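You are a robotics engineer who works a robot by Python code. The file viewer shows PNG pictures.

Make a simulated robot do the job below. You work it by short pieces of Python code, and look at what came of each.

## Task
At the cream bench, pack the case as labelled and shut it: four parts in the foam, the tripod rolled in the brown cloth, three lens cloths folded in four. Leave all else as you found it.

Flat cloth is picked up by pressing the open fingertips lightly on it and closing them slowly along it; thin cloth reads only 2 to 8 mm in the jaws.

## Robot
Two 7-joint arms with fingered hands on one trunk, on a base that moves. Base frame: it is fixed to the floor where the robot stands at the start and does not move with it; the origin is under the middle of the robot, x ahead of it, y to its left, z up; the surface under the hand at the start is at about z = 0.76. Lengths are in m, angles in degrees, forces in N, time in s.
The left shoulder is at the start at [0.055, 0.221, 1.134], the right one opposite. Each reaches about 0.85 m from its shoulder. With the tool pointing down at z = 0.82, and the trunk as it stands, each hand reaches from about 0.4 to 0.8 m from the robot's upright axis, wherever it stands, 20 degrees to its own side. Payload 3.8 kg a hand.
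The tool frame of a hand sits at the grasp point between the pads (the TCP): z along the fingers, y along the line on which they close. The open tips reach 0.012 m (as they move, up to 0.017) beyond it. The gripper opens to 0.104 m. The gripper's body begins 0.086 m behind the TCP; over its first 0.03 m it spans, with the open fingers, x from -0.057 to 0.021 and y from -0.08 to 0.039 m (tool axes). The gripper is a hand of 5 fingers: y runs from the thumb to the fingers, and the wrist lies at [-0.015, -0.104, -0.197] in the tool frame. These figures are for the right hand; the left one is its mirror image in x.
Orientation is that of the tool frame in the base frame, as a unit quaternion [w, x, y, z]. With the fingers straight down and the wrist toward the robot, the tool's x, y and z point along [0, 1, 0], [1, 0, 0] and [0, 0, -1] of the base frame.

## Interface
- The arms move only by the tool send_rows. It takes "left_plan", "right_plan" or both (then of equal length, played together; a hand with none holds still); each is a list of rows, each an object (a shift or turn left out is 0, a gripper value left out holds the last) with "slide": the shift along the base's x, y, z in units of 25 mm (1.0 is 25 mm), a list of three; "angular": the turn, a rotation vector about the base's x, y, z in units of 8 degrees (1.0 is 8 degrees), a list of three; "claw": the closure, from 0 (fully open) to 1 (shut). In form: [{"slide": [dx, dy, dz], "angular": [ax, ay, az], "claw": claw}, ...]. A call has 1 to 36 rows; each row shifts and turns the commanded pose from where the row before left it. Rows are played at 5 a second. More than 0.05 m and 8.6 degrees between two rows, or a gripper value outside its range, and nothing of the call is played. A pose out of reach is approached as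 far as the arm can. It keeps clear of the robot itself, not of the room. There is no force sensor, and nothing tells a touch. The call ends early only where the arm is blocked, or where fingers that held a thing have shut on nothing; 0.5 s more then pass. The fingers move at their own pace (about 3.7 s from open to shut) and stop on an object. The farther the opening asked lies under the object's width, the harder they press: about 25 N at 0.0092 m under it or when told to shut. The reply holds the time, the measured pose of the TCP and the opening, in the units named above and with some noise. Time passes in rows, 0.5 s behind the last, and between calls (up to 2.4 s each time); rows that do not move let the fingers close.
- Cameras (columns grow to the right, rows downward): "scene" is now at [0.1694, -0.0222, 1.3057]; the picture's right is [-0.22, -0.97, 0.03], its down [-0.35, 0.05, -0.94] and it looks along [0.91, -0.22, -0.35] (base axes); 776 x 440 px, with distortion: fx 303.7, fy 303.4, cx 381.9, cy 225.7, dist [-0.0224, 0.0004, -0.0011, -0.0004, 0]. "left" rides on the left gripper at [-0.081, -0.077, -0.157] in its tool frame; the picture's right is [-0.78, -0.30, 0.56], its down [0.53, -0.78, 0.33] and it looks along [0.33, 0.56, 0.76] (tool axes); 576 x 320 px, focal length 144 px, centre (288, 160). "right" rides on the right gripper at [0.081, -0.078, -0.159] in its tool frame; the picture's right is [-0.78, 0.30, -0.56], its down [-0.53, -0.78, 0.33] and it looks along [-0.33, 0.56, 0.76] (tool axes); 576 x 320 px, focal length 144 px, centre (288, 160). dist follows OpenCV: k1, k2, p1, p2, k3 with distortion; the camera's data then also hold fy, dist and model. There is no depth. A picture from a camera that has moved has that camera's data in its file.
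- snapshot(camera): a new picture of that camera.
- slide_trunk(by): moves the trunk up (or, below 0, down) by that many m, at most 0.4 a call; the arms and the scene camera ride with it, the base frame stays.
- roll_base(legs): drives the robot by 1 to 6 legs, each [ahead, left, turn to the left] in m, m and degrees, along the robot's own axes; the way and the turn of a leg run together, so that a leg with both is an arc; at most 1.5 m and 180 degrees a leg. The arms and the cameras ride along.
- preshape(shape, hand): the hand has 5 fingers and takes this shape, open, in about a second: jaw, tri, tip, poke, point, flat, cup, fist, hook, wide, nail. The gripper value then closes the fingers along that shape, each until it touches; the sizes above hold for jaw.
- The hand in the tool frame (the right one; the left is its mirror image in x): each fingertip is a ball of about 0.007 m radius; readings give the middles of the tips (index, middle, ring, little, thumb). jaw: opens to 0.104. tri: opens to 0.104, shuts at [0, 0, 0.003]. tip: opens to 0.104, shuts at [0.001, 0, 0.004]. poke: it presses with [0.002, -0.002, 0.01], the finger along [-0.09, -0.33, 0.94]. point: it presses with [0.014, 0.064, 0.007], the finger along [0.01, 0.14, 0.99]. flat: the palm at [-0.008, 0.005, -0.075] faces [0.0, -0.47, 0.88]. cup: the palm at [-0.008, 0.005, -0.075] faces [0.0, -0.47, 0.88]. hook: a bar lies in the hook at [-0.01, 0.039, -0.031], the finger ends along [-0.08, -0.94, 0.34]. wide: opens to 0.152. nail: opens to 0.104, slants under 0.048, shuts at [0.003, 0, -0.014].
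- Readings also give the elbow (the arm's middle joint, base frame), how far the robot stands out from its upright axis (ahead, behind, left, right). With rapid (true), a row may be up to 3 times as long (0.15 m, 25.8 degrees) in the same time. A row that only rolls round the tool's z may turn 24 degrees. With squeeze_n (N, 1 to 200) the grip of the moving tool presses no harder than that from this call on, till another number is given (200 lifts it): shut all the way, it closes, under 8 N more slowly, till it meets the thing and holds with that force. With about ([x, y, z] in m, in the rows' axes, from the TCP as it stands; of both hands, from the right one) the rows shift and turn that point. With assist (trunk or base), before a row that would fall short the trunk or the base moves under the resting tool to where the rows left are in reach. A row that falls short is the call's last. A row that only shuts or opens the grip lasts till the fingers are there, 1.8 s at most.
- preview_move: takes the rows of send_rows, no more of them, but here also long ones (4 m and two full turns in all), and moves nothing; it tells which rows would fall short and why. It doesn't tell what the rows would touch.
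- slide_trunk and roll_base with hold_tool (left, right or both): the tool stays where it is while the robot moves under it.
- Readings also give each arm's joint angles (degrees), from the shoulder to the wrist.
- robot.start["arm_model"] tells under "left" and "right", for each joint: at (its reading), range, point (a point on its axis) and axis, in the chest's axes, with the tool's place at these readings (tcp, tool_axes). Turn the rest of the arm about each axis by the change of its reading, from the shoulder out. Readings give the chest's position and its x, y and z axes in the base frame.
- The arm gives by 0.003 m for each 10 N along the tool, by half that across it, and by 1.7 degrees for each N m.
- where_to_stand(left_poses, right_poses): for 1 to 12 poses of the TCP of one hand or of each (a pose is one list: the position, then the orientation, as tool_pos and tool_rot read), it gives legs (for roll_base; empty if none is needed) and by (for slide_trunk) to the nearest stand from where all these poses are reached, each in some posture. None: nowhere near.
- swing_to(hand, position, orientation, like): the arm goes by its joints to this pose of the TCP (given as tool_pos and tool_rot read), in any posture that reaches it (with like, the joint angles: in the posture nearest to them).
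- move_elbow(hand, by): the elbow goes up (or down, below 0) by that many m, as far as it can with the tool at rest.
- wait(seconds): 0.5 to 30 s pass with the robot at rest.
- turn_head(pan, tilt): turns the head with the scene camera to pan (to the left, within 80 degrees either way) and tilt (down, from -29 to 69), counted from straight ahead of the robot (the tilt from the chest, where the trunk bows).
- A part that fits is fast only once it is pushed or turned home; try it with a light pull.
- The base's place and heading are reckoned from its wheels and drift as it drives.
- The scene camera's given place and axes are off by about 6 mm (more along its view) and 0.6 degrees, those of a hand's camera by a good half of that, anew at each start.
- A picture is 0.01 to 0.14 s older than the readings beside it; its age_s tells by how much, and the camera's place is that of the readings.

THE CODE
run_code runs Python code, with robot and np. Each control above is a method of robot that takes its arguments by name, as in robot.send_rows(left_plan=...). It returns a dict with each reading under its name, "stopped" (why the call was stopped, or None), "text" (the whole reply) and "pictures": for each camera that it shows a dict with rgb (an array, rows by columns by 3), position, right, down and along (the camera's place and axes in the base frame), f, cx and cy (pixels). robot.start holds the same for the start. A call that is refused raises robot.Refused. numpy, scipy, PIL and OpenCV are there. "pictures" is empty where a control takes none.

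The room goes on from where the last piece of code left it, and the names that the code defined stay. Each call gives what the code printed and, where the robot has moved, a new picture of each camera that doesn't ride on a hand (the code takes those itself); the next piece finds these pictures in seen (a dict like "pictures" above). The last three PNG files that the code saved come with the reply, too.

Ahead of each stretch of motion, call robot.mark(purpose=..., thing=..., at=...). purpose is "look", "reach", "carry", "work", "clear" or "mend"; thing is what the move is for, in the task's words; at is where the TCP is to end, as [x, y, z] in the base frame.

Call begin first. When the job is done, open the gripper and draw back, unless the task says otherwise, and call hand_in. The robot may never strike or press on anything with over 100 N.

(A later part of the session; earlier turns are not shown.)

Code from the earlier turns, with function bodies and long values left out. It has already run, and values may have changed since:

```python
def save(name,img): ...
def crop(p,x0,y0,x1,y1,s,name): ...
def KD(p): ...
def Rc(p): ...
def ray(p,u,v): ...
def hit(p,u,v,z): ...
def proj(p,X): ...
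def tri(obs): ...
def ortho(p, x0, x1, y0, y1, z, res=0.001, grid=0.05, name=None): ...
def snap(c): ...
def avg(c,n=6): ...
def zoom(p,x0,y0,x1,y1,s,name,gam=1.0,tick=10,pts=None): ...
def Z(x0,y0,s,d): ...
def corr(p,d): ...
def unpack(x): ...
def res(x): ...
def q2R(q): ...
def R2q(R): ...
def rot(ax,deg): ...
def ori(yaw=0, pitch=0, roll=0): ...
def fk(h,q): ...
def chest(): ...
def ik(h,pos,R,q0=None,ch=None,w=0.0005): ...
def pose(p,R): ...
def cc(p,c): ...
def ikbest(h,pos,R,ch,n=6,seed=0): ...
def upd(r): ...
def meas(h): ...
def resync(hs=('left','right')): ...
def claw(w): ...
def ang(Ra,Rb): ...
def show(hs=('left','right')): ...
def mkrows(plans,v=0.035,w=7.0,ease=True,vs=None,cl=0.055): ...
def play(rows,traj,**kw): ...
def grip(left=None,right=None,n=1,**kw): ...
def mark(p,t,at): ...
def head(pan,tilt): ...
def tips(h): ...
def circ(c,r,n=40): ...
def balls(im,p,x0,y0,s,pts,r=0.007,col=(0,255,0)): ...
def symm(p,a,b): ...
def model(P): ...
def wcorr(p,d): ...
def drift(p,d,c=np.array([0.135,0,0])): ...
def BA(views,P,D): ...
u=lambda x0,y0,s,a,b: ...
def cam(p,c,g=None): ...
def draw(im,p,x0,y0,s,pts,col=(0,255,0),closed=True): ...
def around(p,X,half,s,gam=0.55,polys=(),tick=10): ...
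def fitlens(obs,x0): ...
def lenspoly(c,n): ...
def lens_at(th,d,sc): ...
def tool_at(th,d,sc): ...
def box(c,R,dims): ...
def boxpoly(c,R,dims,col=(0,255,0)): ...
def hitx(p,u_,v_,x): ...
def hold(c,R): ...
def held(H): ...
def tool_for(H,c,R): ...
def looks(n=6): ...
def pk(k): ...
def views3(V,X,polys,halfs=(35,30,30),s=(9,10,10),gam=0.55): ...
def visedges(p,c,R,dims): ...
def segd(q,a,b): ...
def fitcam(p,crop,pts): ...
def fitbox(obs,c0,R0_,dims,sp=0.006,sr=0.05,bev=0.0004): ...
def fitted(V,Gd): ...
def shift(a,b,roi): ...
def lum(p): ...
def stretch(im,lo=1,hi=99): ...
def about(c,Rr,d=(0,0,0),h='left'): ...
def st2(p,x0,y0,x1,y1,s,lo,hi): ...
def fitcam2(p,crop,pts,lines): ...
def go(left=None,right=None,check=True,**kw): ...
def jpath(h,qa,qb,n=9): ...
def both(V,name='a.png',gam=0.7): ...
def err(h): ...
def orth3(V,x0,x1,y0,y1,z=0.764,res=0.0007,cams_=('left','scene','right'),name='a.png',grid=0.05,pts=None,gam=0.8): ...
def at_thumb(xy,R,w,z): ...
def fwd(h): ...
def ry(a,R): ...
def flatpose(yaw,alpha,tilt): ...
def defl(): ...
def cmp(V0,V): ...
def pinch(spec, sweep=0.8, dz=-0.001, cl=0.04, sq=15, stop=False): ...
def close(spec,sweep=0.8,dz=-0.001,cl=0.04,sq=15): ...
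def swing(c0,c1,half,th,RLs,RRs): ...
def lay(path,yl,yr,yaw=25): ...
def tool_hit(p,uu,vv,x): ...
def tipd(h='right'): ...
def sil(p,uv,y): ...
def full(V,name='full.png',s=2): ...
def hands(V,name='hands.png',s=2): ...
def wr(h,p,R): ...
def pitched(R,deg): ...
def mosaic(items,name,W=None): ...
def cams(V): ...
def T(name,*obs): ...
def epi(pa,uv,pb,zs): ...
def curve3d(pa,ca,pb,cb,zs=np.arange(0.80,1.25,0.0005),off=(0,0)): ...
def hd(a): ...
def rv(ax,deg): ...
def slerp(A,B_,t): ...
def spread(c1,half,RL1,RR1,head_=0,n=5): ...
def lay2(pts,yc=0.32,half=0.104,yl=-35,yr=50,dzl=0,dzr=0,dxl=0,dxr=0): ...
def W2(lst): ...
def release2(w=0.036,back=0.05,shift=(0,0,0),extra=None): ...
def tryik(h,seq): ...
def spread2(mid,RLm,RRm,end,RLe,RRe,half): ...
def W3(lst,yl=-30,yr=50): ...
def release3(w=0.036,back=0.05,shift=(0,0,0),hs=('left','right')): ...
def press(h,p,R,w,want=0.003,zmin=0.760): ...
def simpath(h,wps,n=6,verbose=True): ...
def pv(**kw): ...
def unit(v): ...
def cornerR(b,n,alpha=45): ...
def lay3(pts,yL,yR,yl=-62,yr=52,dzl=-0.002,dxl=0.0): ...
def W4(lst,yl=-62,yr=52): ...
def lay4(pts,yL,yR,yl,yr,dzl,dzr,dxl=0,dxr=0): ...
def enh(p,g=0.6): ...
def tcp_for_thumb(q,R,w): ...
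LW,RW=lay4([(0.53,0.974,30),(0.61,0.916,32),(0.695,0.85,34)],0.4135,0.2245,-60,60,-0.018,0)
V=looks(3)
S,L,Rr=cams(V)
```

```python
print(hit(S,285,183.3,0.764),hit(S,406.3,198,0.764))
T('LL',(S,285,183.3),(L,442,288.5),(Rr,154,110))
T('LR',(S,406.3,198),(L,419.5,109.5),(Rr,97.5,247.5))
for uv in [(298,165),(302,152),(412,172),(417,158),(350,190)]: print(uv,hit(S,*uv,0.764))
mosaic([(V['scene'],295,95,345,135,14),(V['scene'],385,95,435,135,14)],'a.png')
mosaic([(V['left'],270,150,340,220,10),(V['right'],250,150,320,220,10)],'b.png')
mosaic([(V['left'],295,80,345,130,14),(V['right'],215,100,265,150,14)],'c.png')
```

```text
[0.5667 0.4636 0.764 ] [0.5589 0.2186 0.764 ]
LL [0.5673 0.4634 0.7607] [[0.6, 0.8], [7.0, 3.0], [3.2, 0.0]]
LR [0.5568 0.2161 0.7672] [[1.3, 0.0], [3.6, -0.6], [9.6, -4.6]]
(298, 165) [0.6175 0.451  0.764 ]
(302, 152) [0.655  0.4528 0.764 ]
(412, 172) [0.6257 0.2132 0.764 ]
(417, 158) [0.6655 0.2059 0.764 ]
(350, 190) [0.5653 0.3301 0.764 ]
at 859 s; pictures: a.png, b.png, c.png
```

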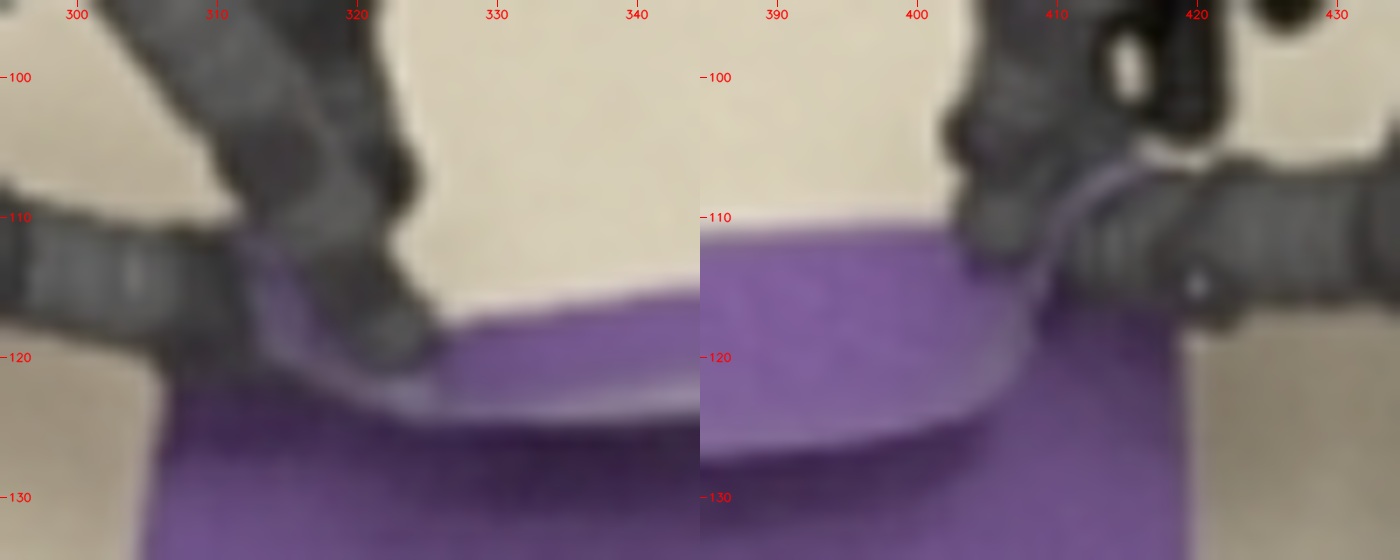

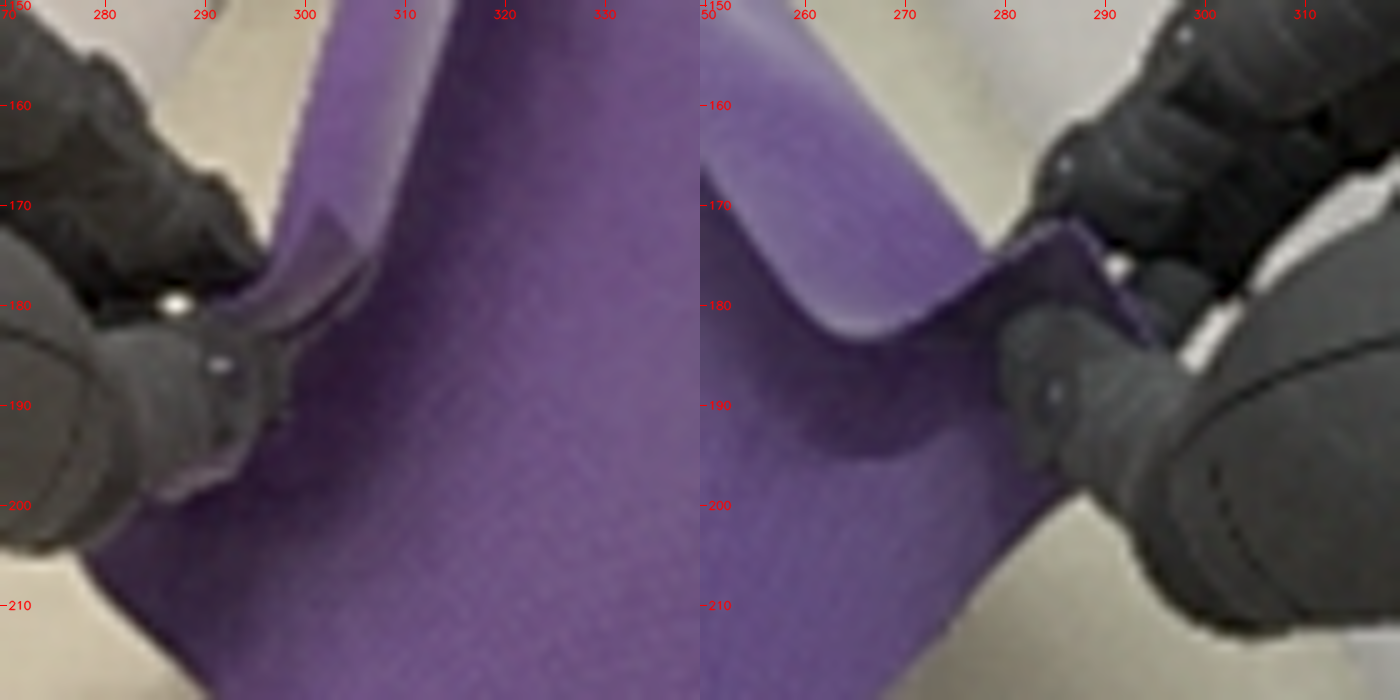

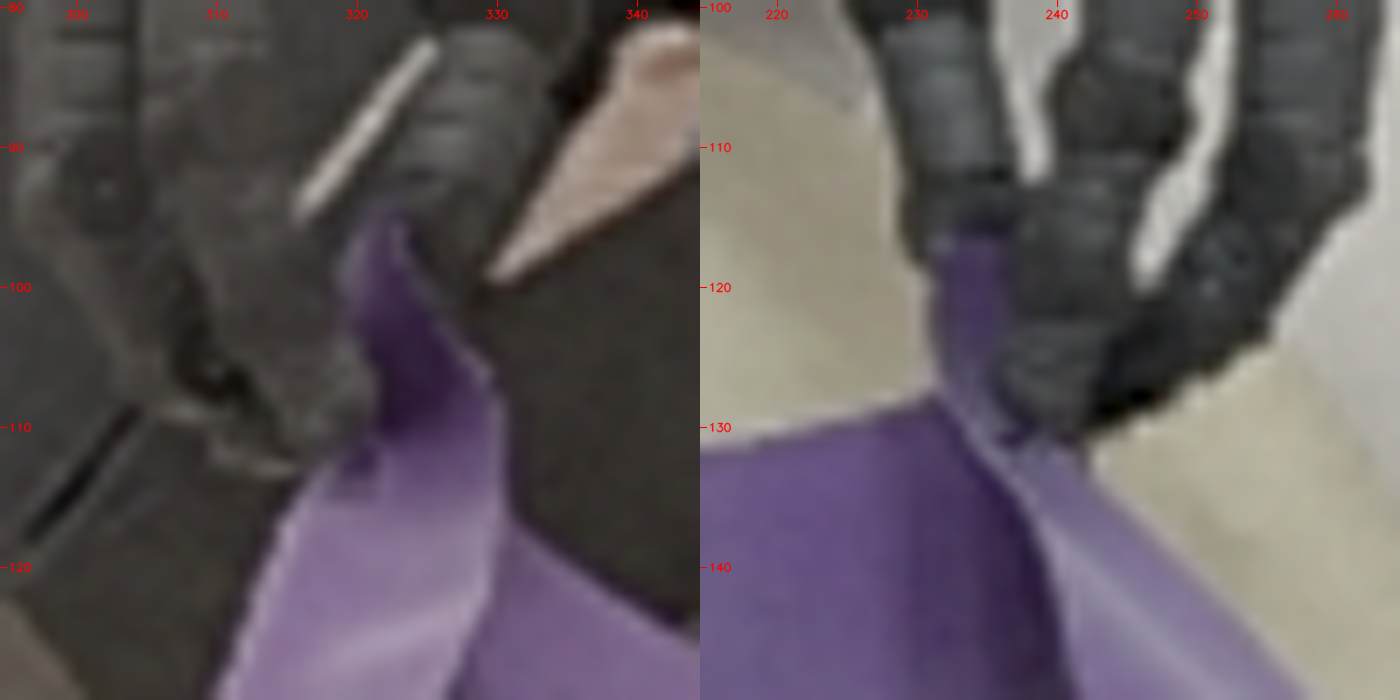

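```python
for h,obs in (('left',((S,311,111),(L,301.5,170),(Rr,231.5,116.5))),('right',((S,416,106),(L,322.5,94.5),(Rr,286,172)))):
    T(h+' tip',*obs)
lst=[(0.682,0.417,0.828,0.680,0.229,0.840,35),(0.644,0.423,0.811,0.644,0.235,0.817,36),(0.610,0.428,0.796,0.610,0.240,0.798,37),(0.598,0.429,0.790,0.597,0.241,0.791,37)]
LW,RW=W4(lst,yl=-62,yr=60)
mark('work','purple lens cloth: first fold',[0.598,0.429,0.79])
go(left=LW,right=RW,v=0.008)
V=looks(3); S,L,Rr=cams(V)
show(['left','right'])
mosaic([(V['scene'],240,110,440,220,7)],'a.png'); hands(V)
```

```text
left tip [0.6682 0.4107 0.8466] [[3.5, 6.9], [-2.9, 2.4], [3.9, -4.3]]
right tip [0.6787 0.221  0.8771] [[-2.0, 1.7], [1.6, 0.1], [5.7, -0.4]]
t 862.7 stopped None
left [0.597  0.4285 0.7897] err [-1.  -0.5 -0.3] ang 0.3 open 0.0 q [23.4, 47.5, -20.5, 80.9, -55.0, 54.8, 92.6] elb [0.1911, 0.6279, 0.942]
right [0.597  0.2408 0.7926] err [ 0.  -0.2  1.6] ang 0.2 open 0.0047 q [61.1, 39.5, -82.2, 92.7, -46.9, 4.7, 105.3] elb [0.3111, -0.185, 0.9871]
at 863 s; pictures: scene, a.png, hands.png
```

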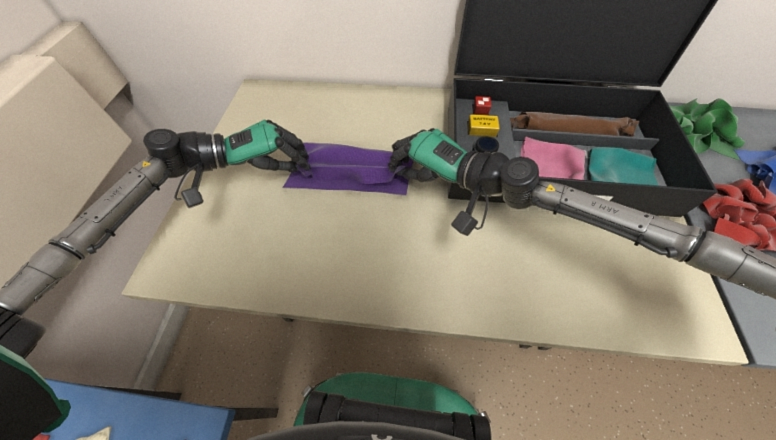

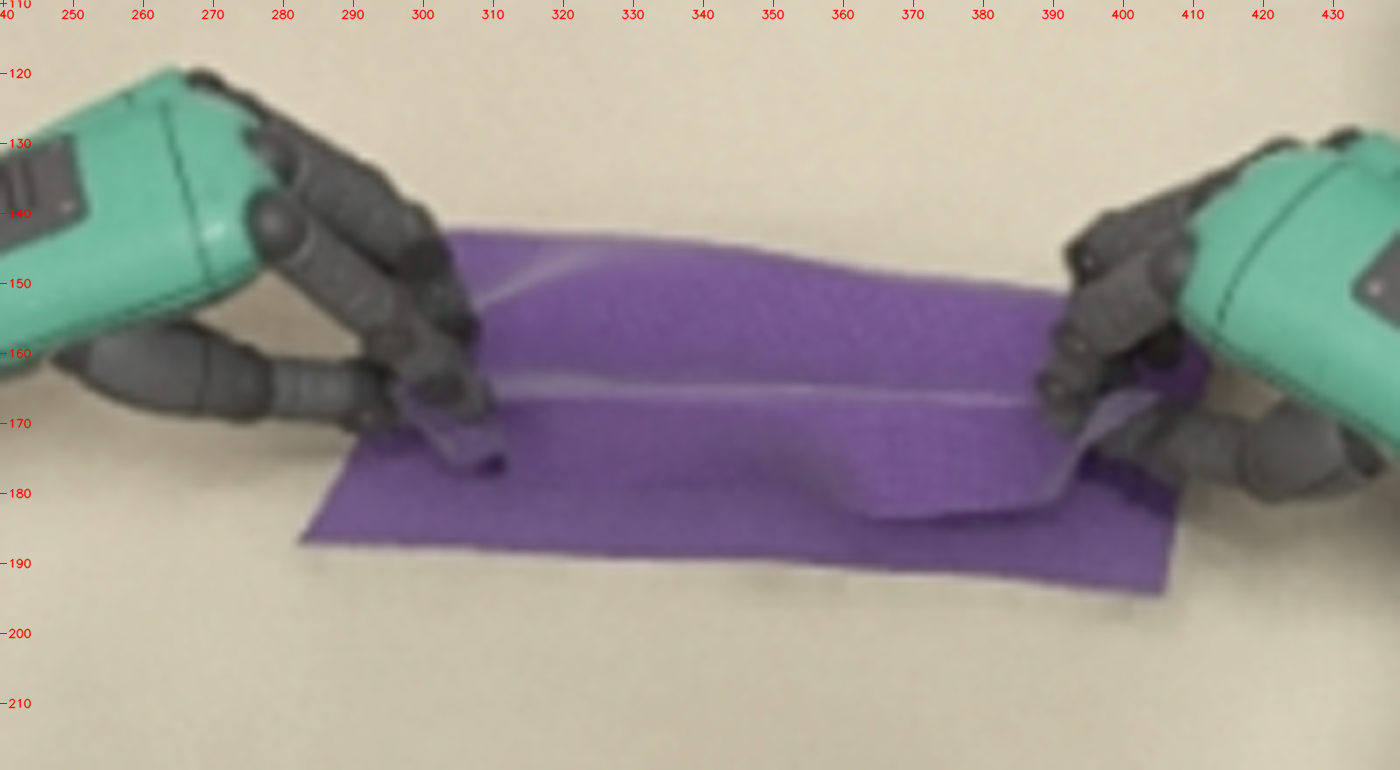

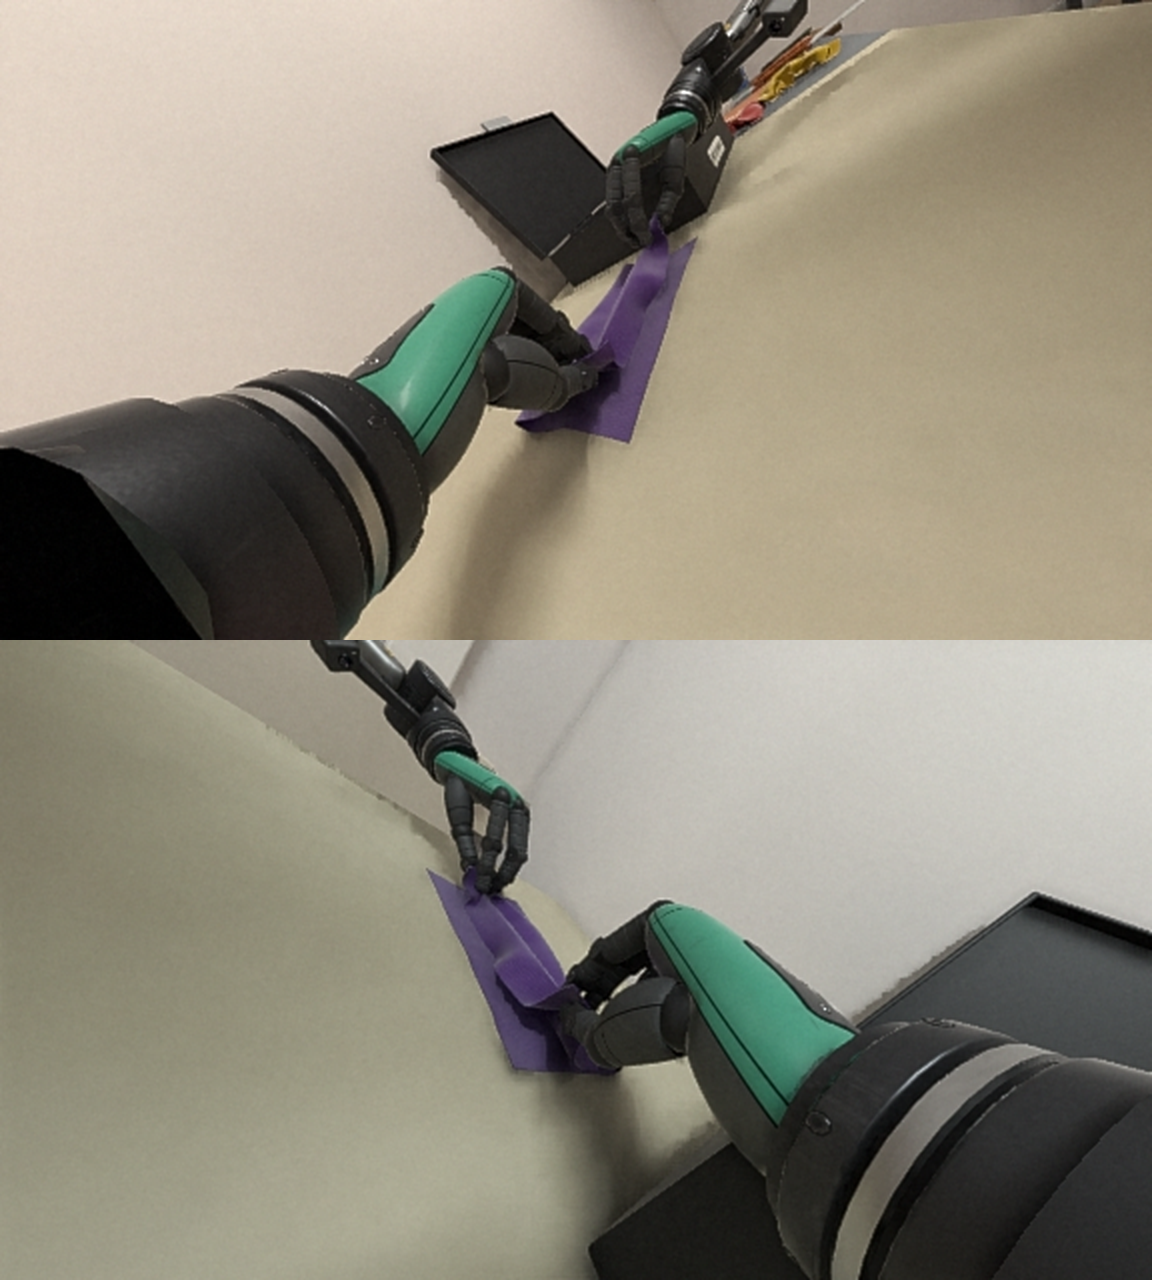

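```python
print(hit(S,282.5,187,0.764),hit(S,406,194.5,0.764))
print(hit(S,305,142.5,0.77),hit(S,388,151.5,0.77),hit(S,345,145,0.77))
V2={k:dict(v) for k,v in V.items()}
mosaic([(enh(V['left'],0.7),250,100,360,230,8),(enh(V['right'],0.7),205,105,315,235,8)],'a.png')
mosaic([(enh(V['scene'],0.7),280,135,415,200,12)],'b.png')
```

```text
[0.5567 0.4659 0.764 ] [0.5671 0.2201 0.764 ]
[0.6776 0.451  0.77  ] [0.671  0.2681 0.77  ] [0.6797 0.3625 0.77  ]
at 863 s; pictures: a.png, b.png
```

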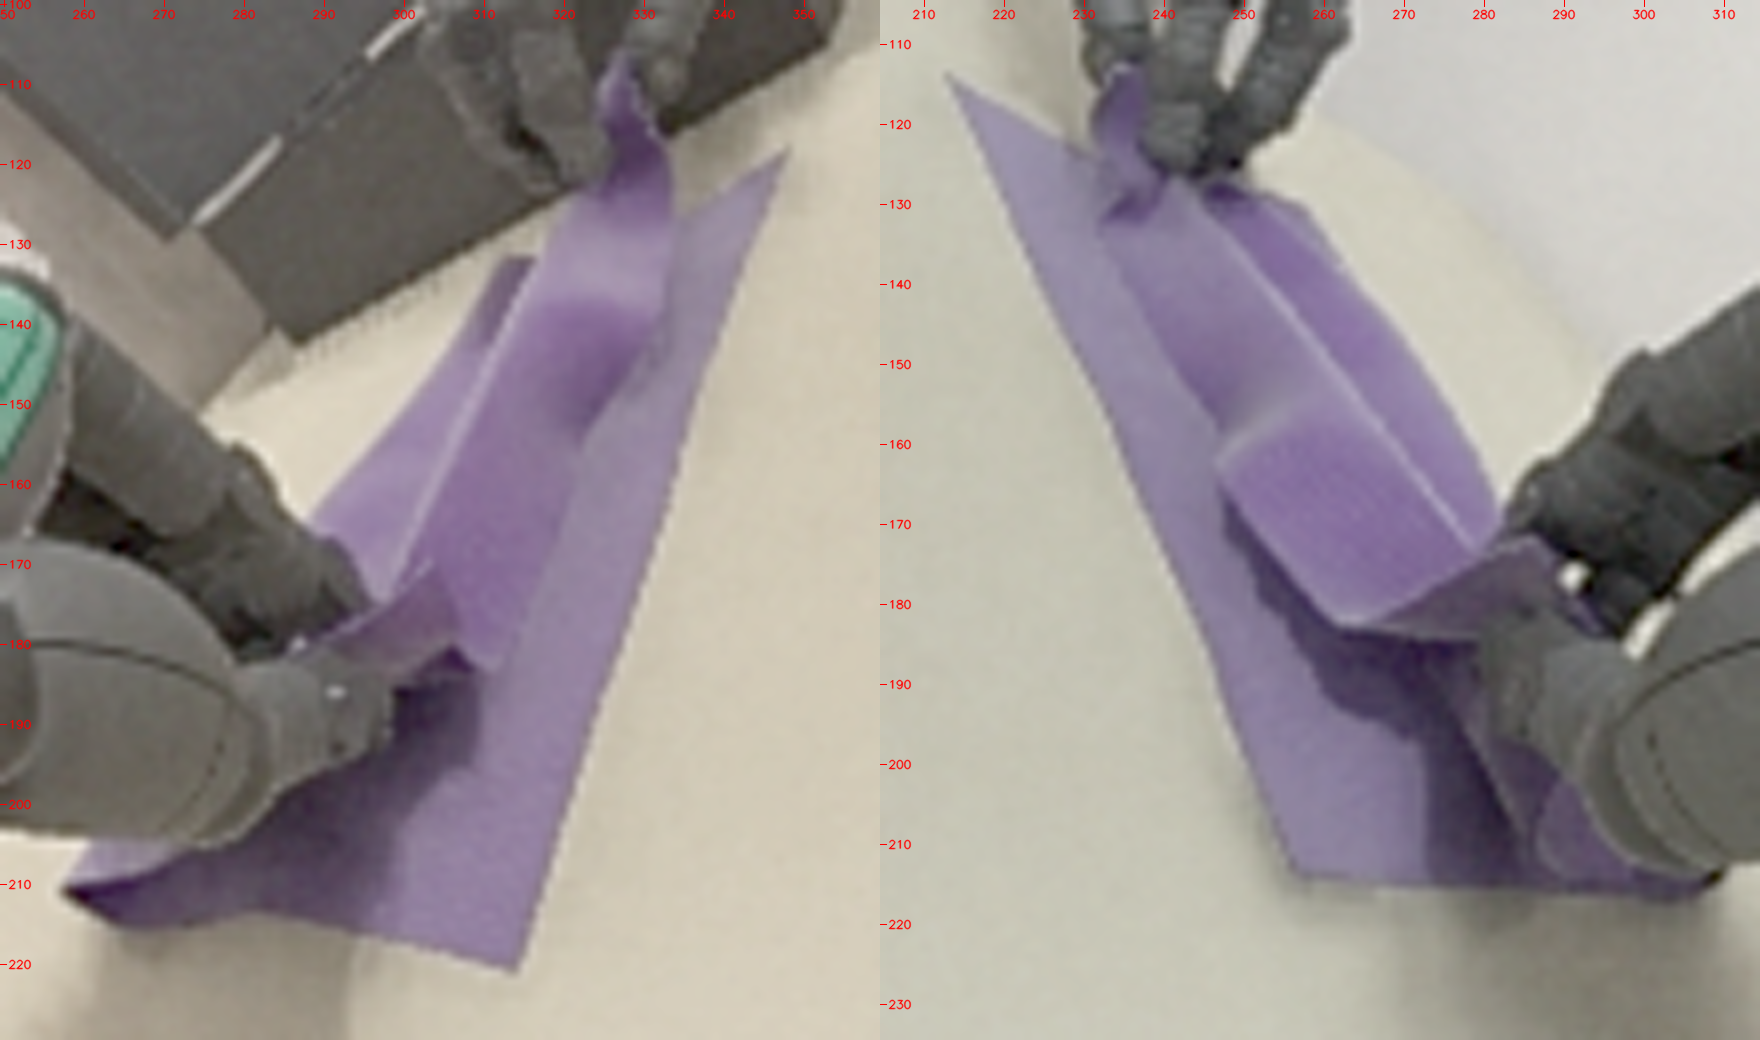

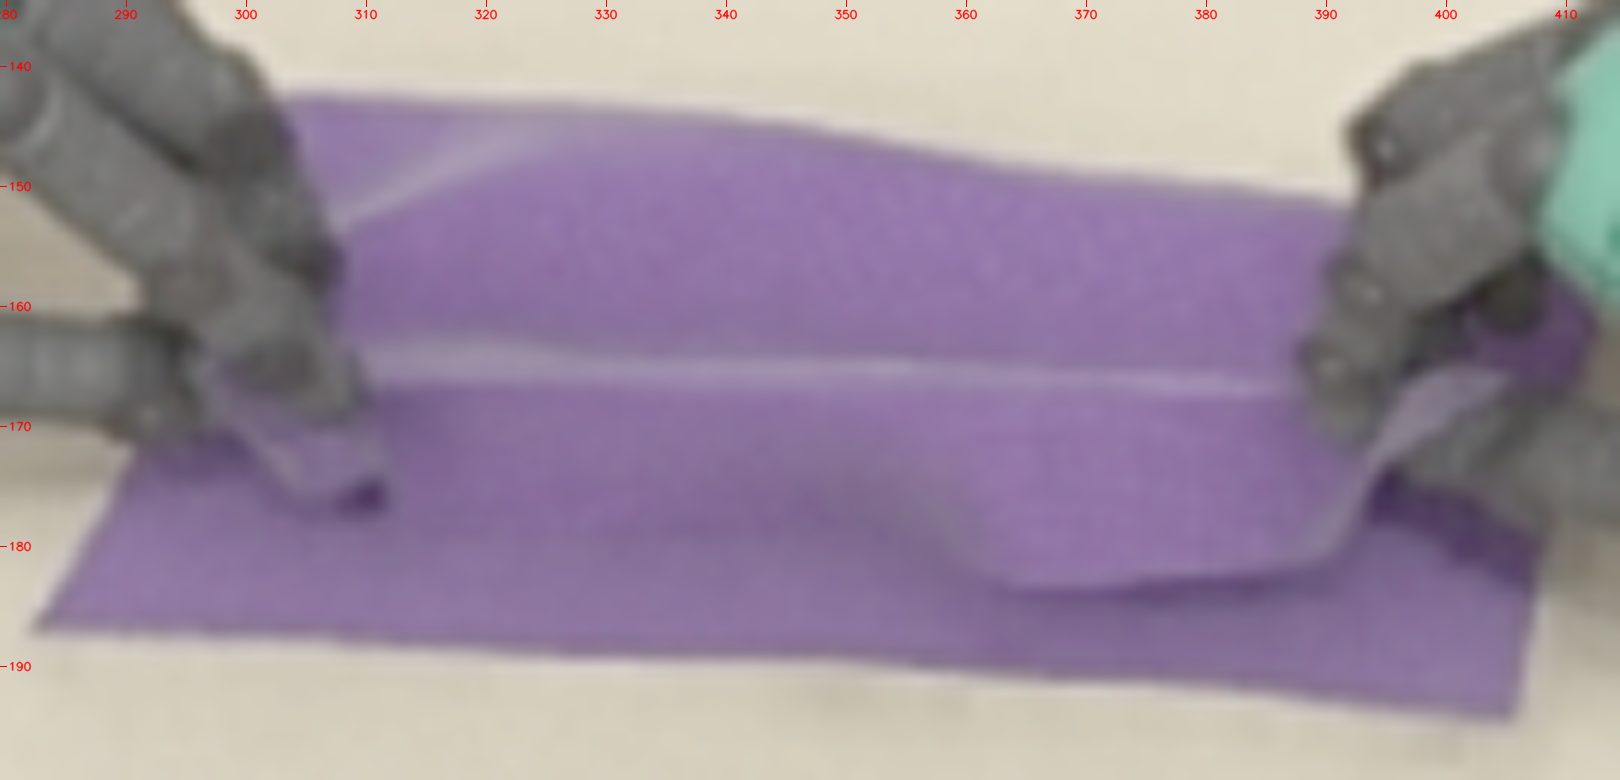

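```python
zs=np.arange(0.755,0.82,0.0005)
print('lip edge via L');print(curve3d(S,[(315,179),(325,179),(337,179),(348,178),(363,183.5),(375,183),(388,181.5)],L,[(311,183),(316,175),(320,165),(323,155),(329,148),(332.5,141),(333.5,124)],zs))
print('lip edge via R');print(curve3d(S,[(315,179),(325,179),(337,179),(348,178),(363,183.5),(375,183),(388,181.5)],Rr,[(232,134),(239,145),(247,157),(246.5,163),(253,173),(262,182.5)],zs))
print('ridge');print(curve3d(S,[(315,165),(335,165),(355,165.5),(380,166.5)],L,[(298,173),(306,156),(316,135),(321,124)],zs))
print('fold');print(curve3d(S,[(308,142.5),(325,143),(345,145),(365,149),(385,151)],L,[(257,211),(262,204),(288,165),(300,151),(308,140),(312,132)],zs))
T('foldR',(S,413,163),(L,313,132),(Rr,310,214))
T('hemL',(S,282.5,187),(L,314.5,221),(Rr,212.5,113.5))
T('hemR',(S,406,194.5),(L,348.5,118),(Rr,257,214))
print(hit(L,257,211,0.768),hit(L,314.5,221,0.764),hit(Rr,257,214,0.764),hit(Rr,308,216,0.766))
```

```text
lip edge via L
[[0.572  0.3996 0.7795 0.034 ]
 [0.5747 0.3802 0.779  0.0238]
 [0.5774 0.3568 0.779  0.0785]
 [0.5898 0.3384 0.77   0.0479]
 [0.5786 0.3061 0.771  1.391 ]
 [0.5903 0.2844 0.7615 1.6503]
 [0.6025 0.2597 0.755  1.1809]]
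lip edge via R
[[0.5916 0.4098 0.755  1.2681]
 [0.594  0.3892 0.755  1.0882]
 [0.5969 0.3646 0.755  0.7053]
 [0.5992 0.3416 0.7585 2.1537]
 [0.5898 0.309  0.757  0.0059]
 [0.5903 0.2844 0.7615 0.0412]
 [0.5849 0.2574 0.7765 4.4786]]
ridge
[[0.5981 0.4039 0.7905 0.0184]
 [0.6004 0.3636 0.793  0.038 ]
 [0.5996 0.3233 0.7975 0.0012]
 [0.5976 0.2742 0.803  0.4134]]
fold
[[0.6682 0.4394 0.78   0.0418]
 [0.6712 0.403  0.7795 0.0345]
 [0.6671 0.3584 0.7825 0.0022]
 [0.6613 0.315  0.7815 0.0541]
 [0.6613 0.2731 0.7805 0.0527]]
foldR [0.6571 0.213  0.7719] [[0.7, -5.1], [4.2, 0.8], [-0.6, -2.0]]
hemL [0.5551 0.4669 0.7628] [[-0.5, 1.0], [3.6, 1.1], [3.0, -0.2]]
hemR [0.5645 0.2191 0.767 ] [[0.5, 0.2], [2.2, 0.8], [4.1, -3.0]]
[0.6965 0.4551 0.768 ] [0.5593 0.4666 0.764 ] [0.5601 0.2175 0.764 ] [0.6574 0.21   0.766 ]
at 863 s; pictures: none, as the robot has not moved
```

```python
lst=[(0.596,0.4315,0.801,0.596,0.242,0.802,37),(0.582,0.4325,0.803,0.587,0.243,0.803,37),(0.570,0.433,0.799,0.580,0.243,0.800,37)]
LW,RW=W4(lst,yl=-62,yr=60)
mark('work','purple lens cloth: first fold',[0.570,0.433,0.799])
go(left=LW,right=RW,v=0.006)
V=looks(3); S,L,Rr=cams(V)
show(['left','right'])
mosaic([(enh(V['left'],0.7),250,100,360,230,8),(enh(V['right'],0.7),205,105,315,235,8)],'a.png')
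mosaic([(enh(V['scene'],0.7),270,135,420,210,11)],'b.png')
```

```text
t 864.6 stopped None
left [0.5692 0.4328 0.7979] err [-0.8 -0.2 -1.1] ang 0.2 open 0.0 q [15.6, 51.0, -15.7, 88.3, -53.6, 53.2, 93.5] elb [0.1629, 0.6419, 0.9489]
right [0.58   0.2433 0.8016] err [0.  0.3 1.6] ang 0.3 open 0.0047 q [64.7, 41.9, -87.3, 97.8, -45.9, 0.5, 107.0] elb [0.3119, -0.195, 1.002]
at 865 s; pictures: scene, a.png, b.png
```

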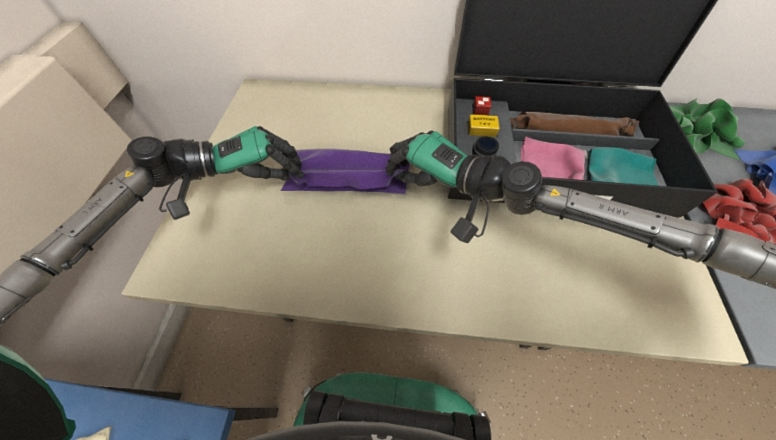

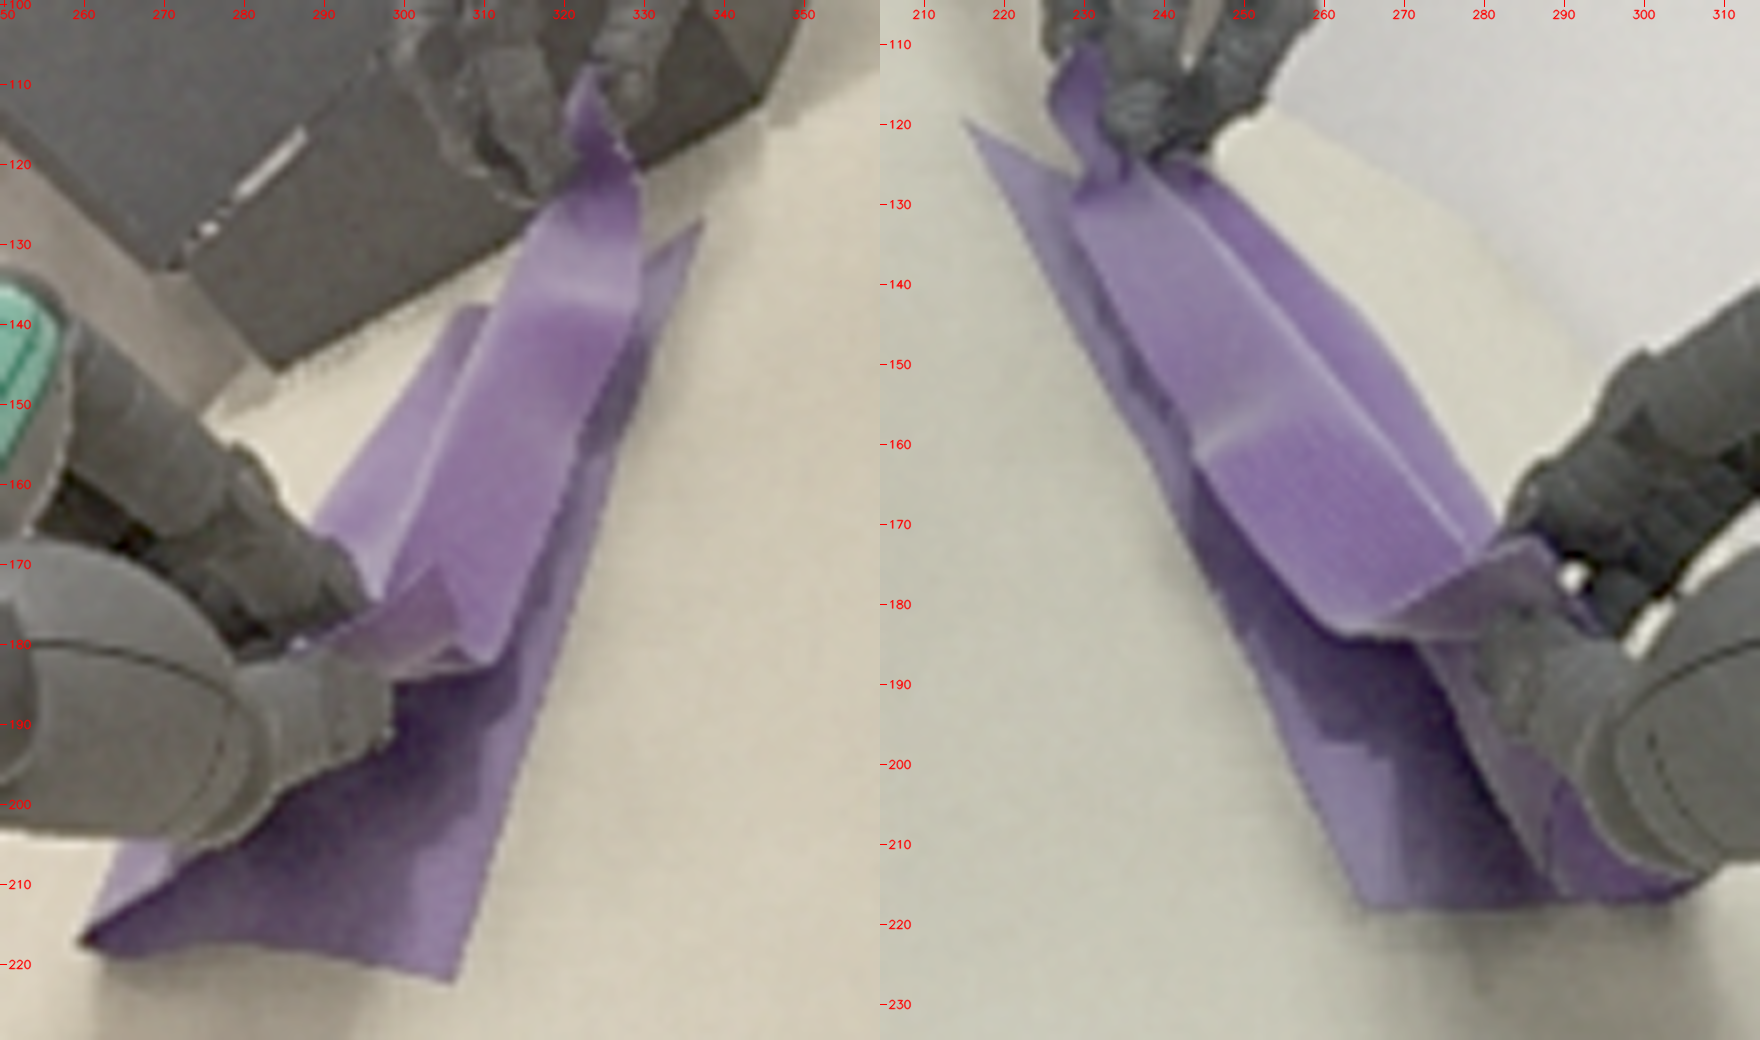

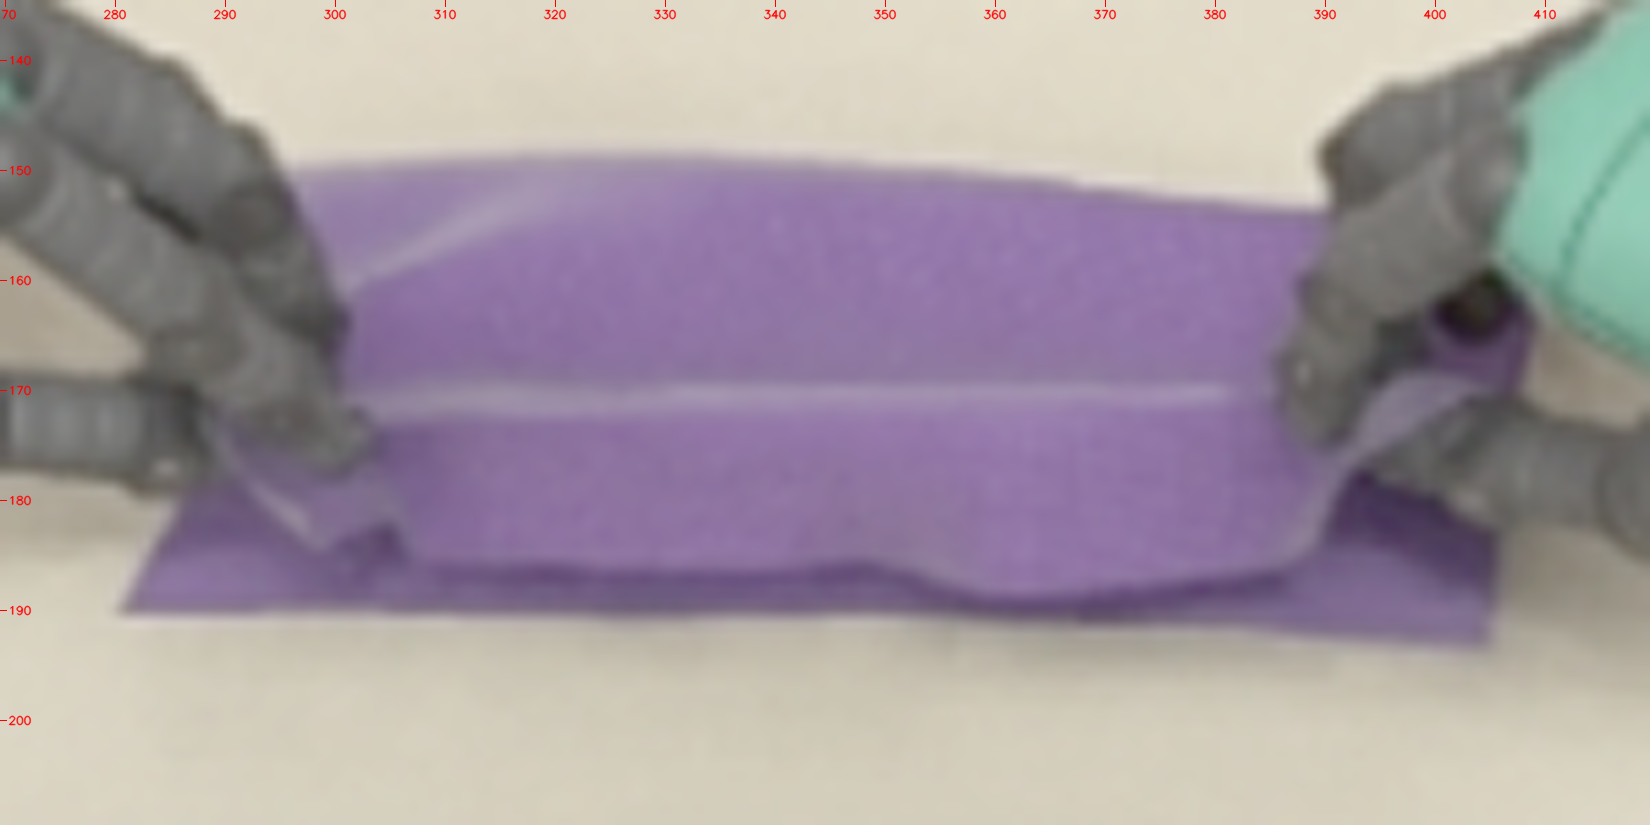

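```python
print(hit(S,280.5,190.3,0.764),hit(S,405,193.3,0.764),hit(S,335,190.3,0.764))
ptsS=[(308,185.5),(320,186),(335,186.5),(348,185.7),(360,189),(373,188.5),(386,186.5)]
print('lip edge via L');print(curve3d(S,ptsS,L,[(311,182),(316,171),(319.5,161),(322,153),(326,145),(329,139),(329.5,124)],zs))
print('lip edge via R');print(curve3d(S,ptsS,Rr,[(228.5,132),(235,144),(243.5,157),(243.5,163),(251,174),(260,183)],zs))
print('ridge');print(curve3d(S,[(310,171.5),(335,171),(355,170.5),(378,170.3)],L,[(297,173),(303,156),(312,135),(318,124)],zs))
print('fold');print(curve3d(S,[(300,149.5),(325,148.5),(345,149),(365,151),(385,153.5)],L,[(259,217),(264,204),(288,165),(298,150),(304,143),(308,138)],zs))
print(hit(L,259,217,0.77),hit(L,306.5,222,0.764),hit(Rr,265,218,0.764),hit(Rr,305,217,0.766))
```

```text
[0.5483 0.4673 0.764 ] [0.5699 0.2223 0.764 ] [0.561  0.3595 0.764 ]
lip edge via L
[[0.5506 0.4066 0.785  0.012 ]
 [0.5498 0.3823 0.788  0.0197]
 [0.5492 0.3526 0.7915 0.0068]
 [0.559  0.3305 0.785  0.0427]
 [0.555  0.3069 0.7835 2.0766]
 [0.5669 0.2843 0.7735 2.7508]
 [0.5814 0.2609 0.765  1.9956]]
lip edge via R
[[0.5726 0.4193 0.756  0.0321]
 [0.5731 0.3941 0.7575 0.0178]
 [0.5715 0.362  0.7625 0.0268]
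 [0.5824 0.3386 0.755  1.7564]
 [0.5704 0.3112 0.7635 0.0179]
 [0.57   0.2849 0.7695 0.0716]
 [0.5659 0.2588 0.7845 4.9763]]
ridge
[[0.5744 0.406  0.798  0.0026]
 [0.5713 0.3546 0.8095 0.043 ]
 [0.5738 0.317  0.813  0.0182]
 [0.5787 0.2749 0.8135 0.0234]]
fold
[[0.6425 0.4486 0.784  0.0598]
 [0.653  0.3981 0.782  0.0007]
 [0.6543 0.3555 0.784  0.0506]
 [0.6504 0.3127 0.787  0.0069]
 [0.6485 0.2713 0.7865 0.0234]]
[0.6599 0.4671 0.77  ] [0.5513 0.4673 0.764 ] [0.5628 0.2201 0.764 ] [0.6477 0.2164 0.766 ]
at 865 s; pictures: none, as the robot has not moved
```

```python
lst=[(0.571,0.433,0.792,0.583,0.2435,0.793,37),(0.578,0.433,0.785,0.592,0.244,0.785,37)]
LW,RW=W4(lst,yl=-62,yr=60)
mark('work','purple lens cloth: first fold',[0.578,0.433,0.785])
go(left=LW,right=RW,v=0.005)
V=looks(3); S,L,Rr=cams(V)
show(['left','right'])
mosaic([(enh(V['left'],0.7),250,100,360,230,8),(enh(V['right'],0.7),205,105,315,235,8)],'a.png')
mosaic([(enh(V['scene'],0.7),270,135,420,210,11)],'b.png')
```

```text
t 866.1 stopped None
left [0.5777 0.4325 0.7844] err [-0.3 -0.5 -0.6] ang 0.2 open 0.0 q [18.2, 48.8, -17.4, 84.2, -54.2, 54.4, 91.7] elb [0.1729, 0.6338, 0.942]
right [0.5914 0.2443 0.786 ] err [-0.6  0.3  1. ] ang 0.3 open 0.0047 q [59.9, 39.1, -82.0, 92.9, -46.9, 4.1, 104.3] elb [0.308, -0.1829, 0.983]
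at 866 s; pictures: scene, a.png, b.png
```

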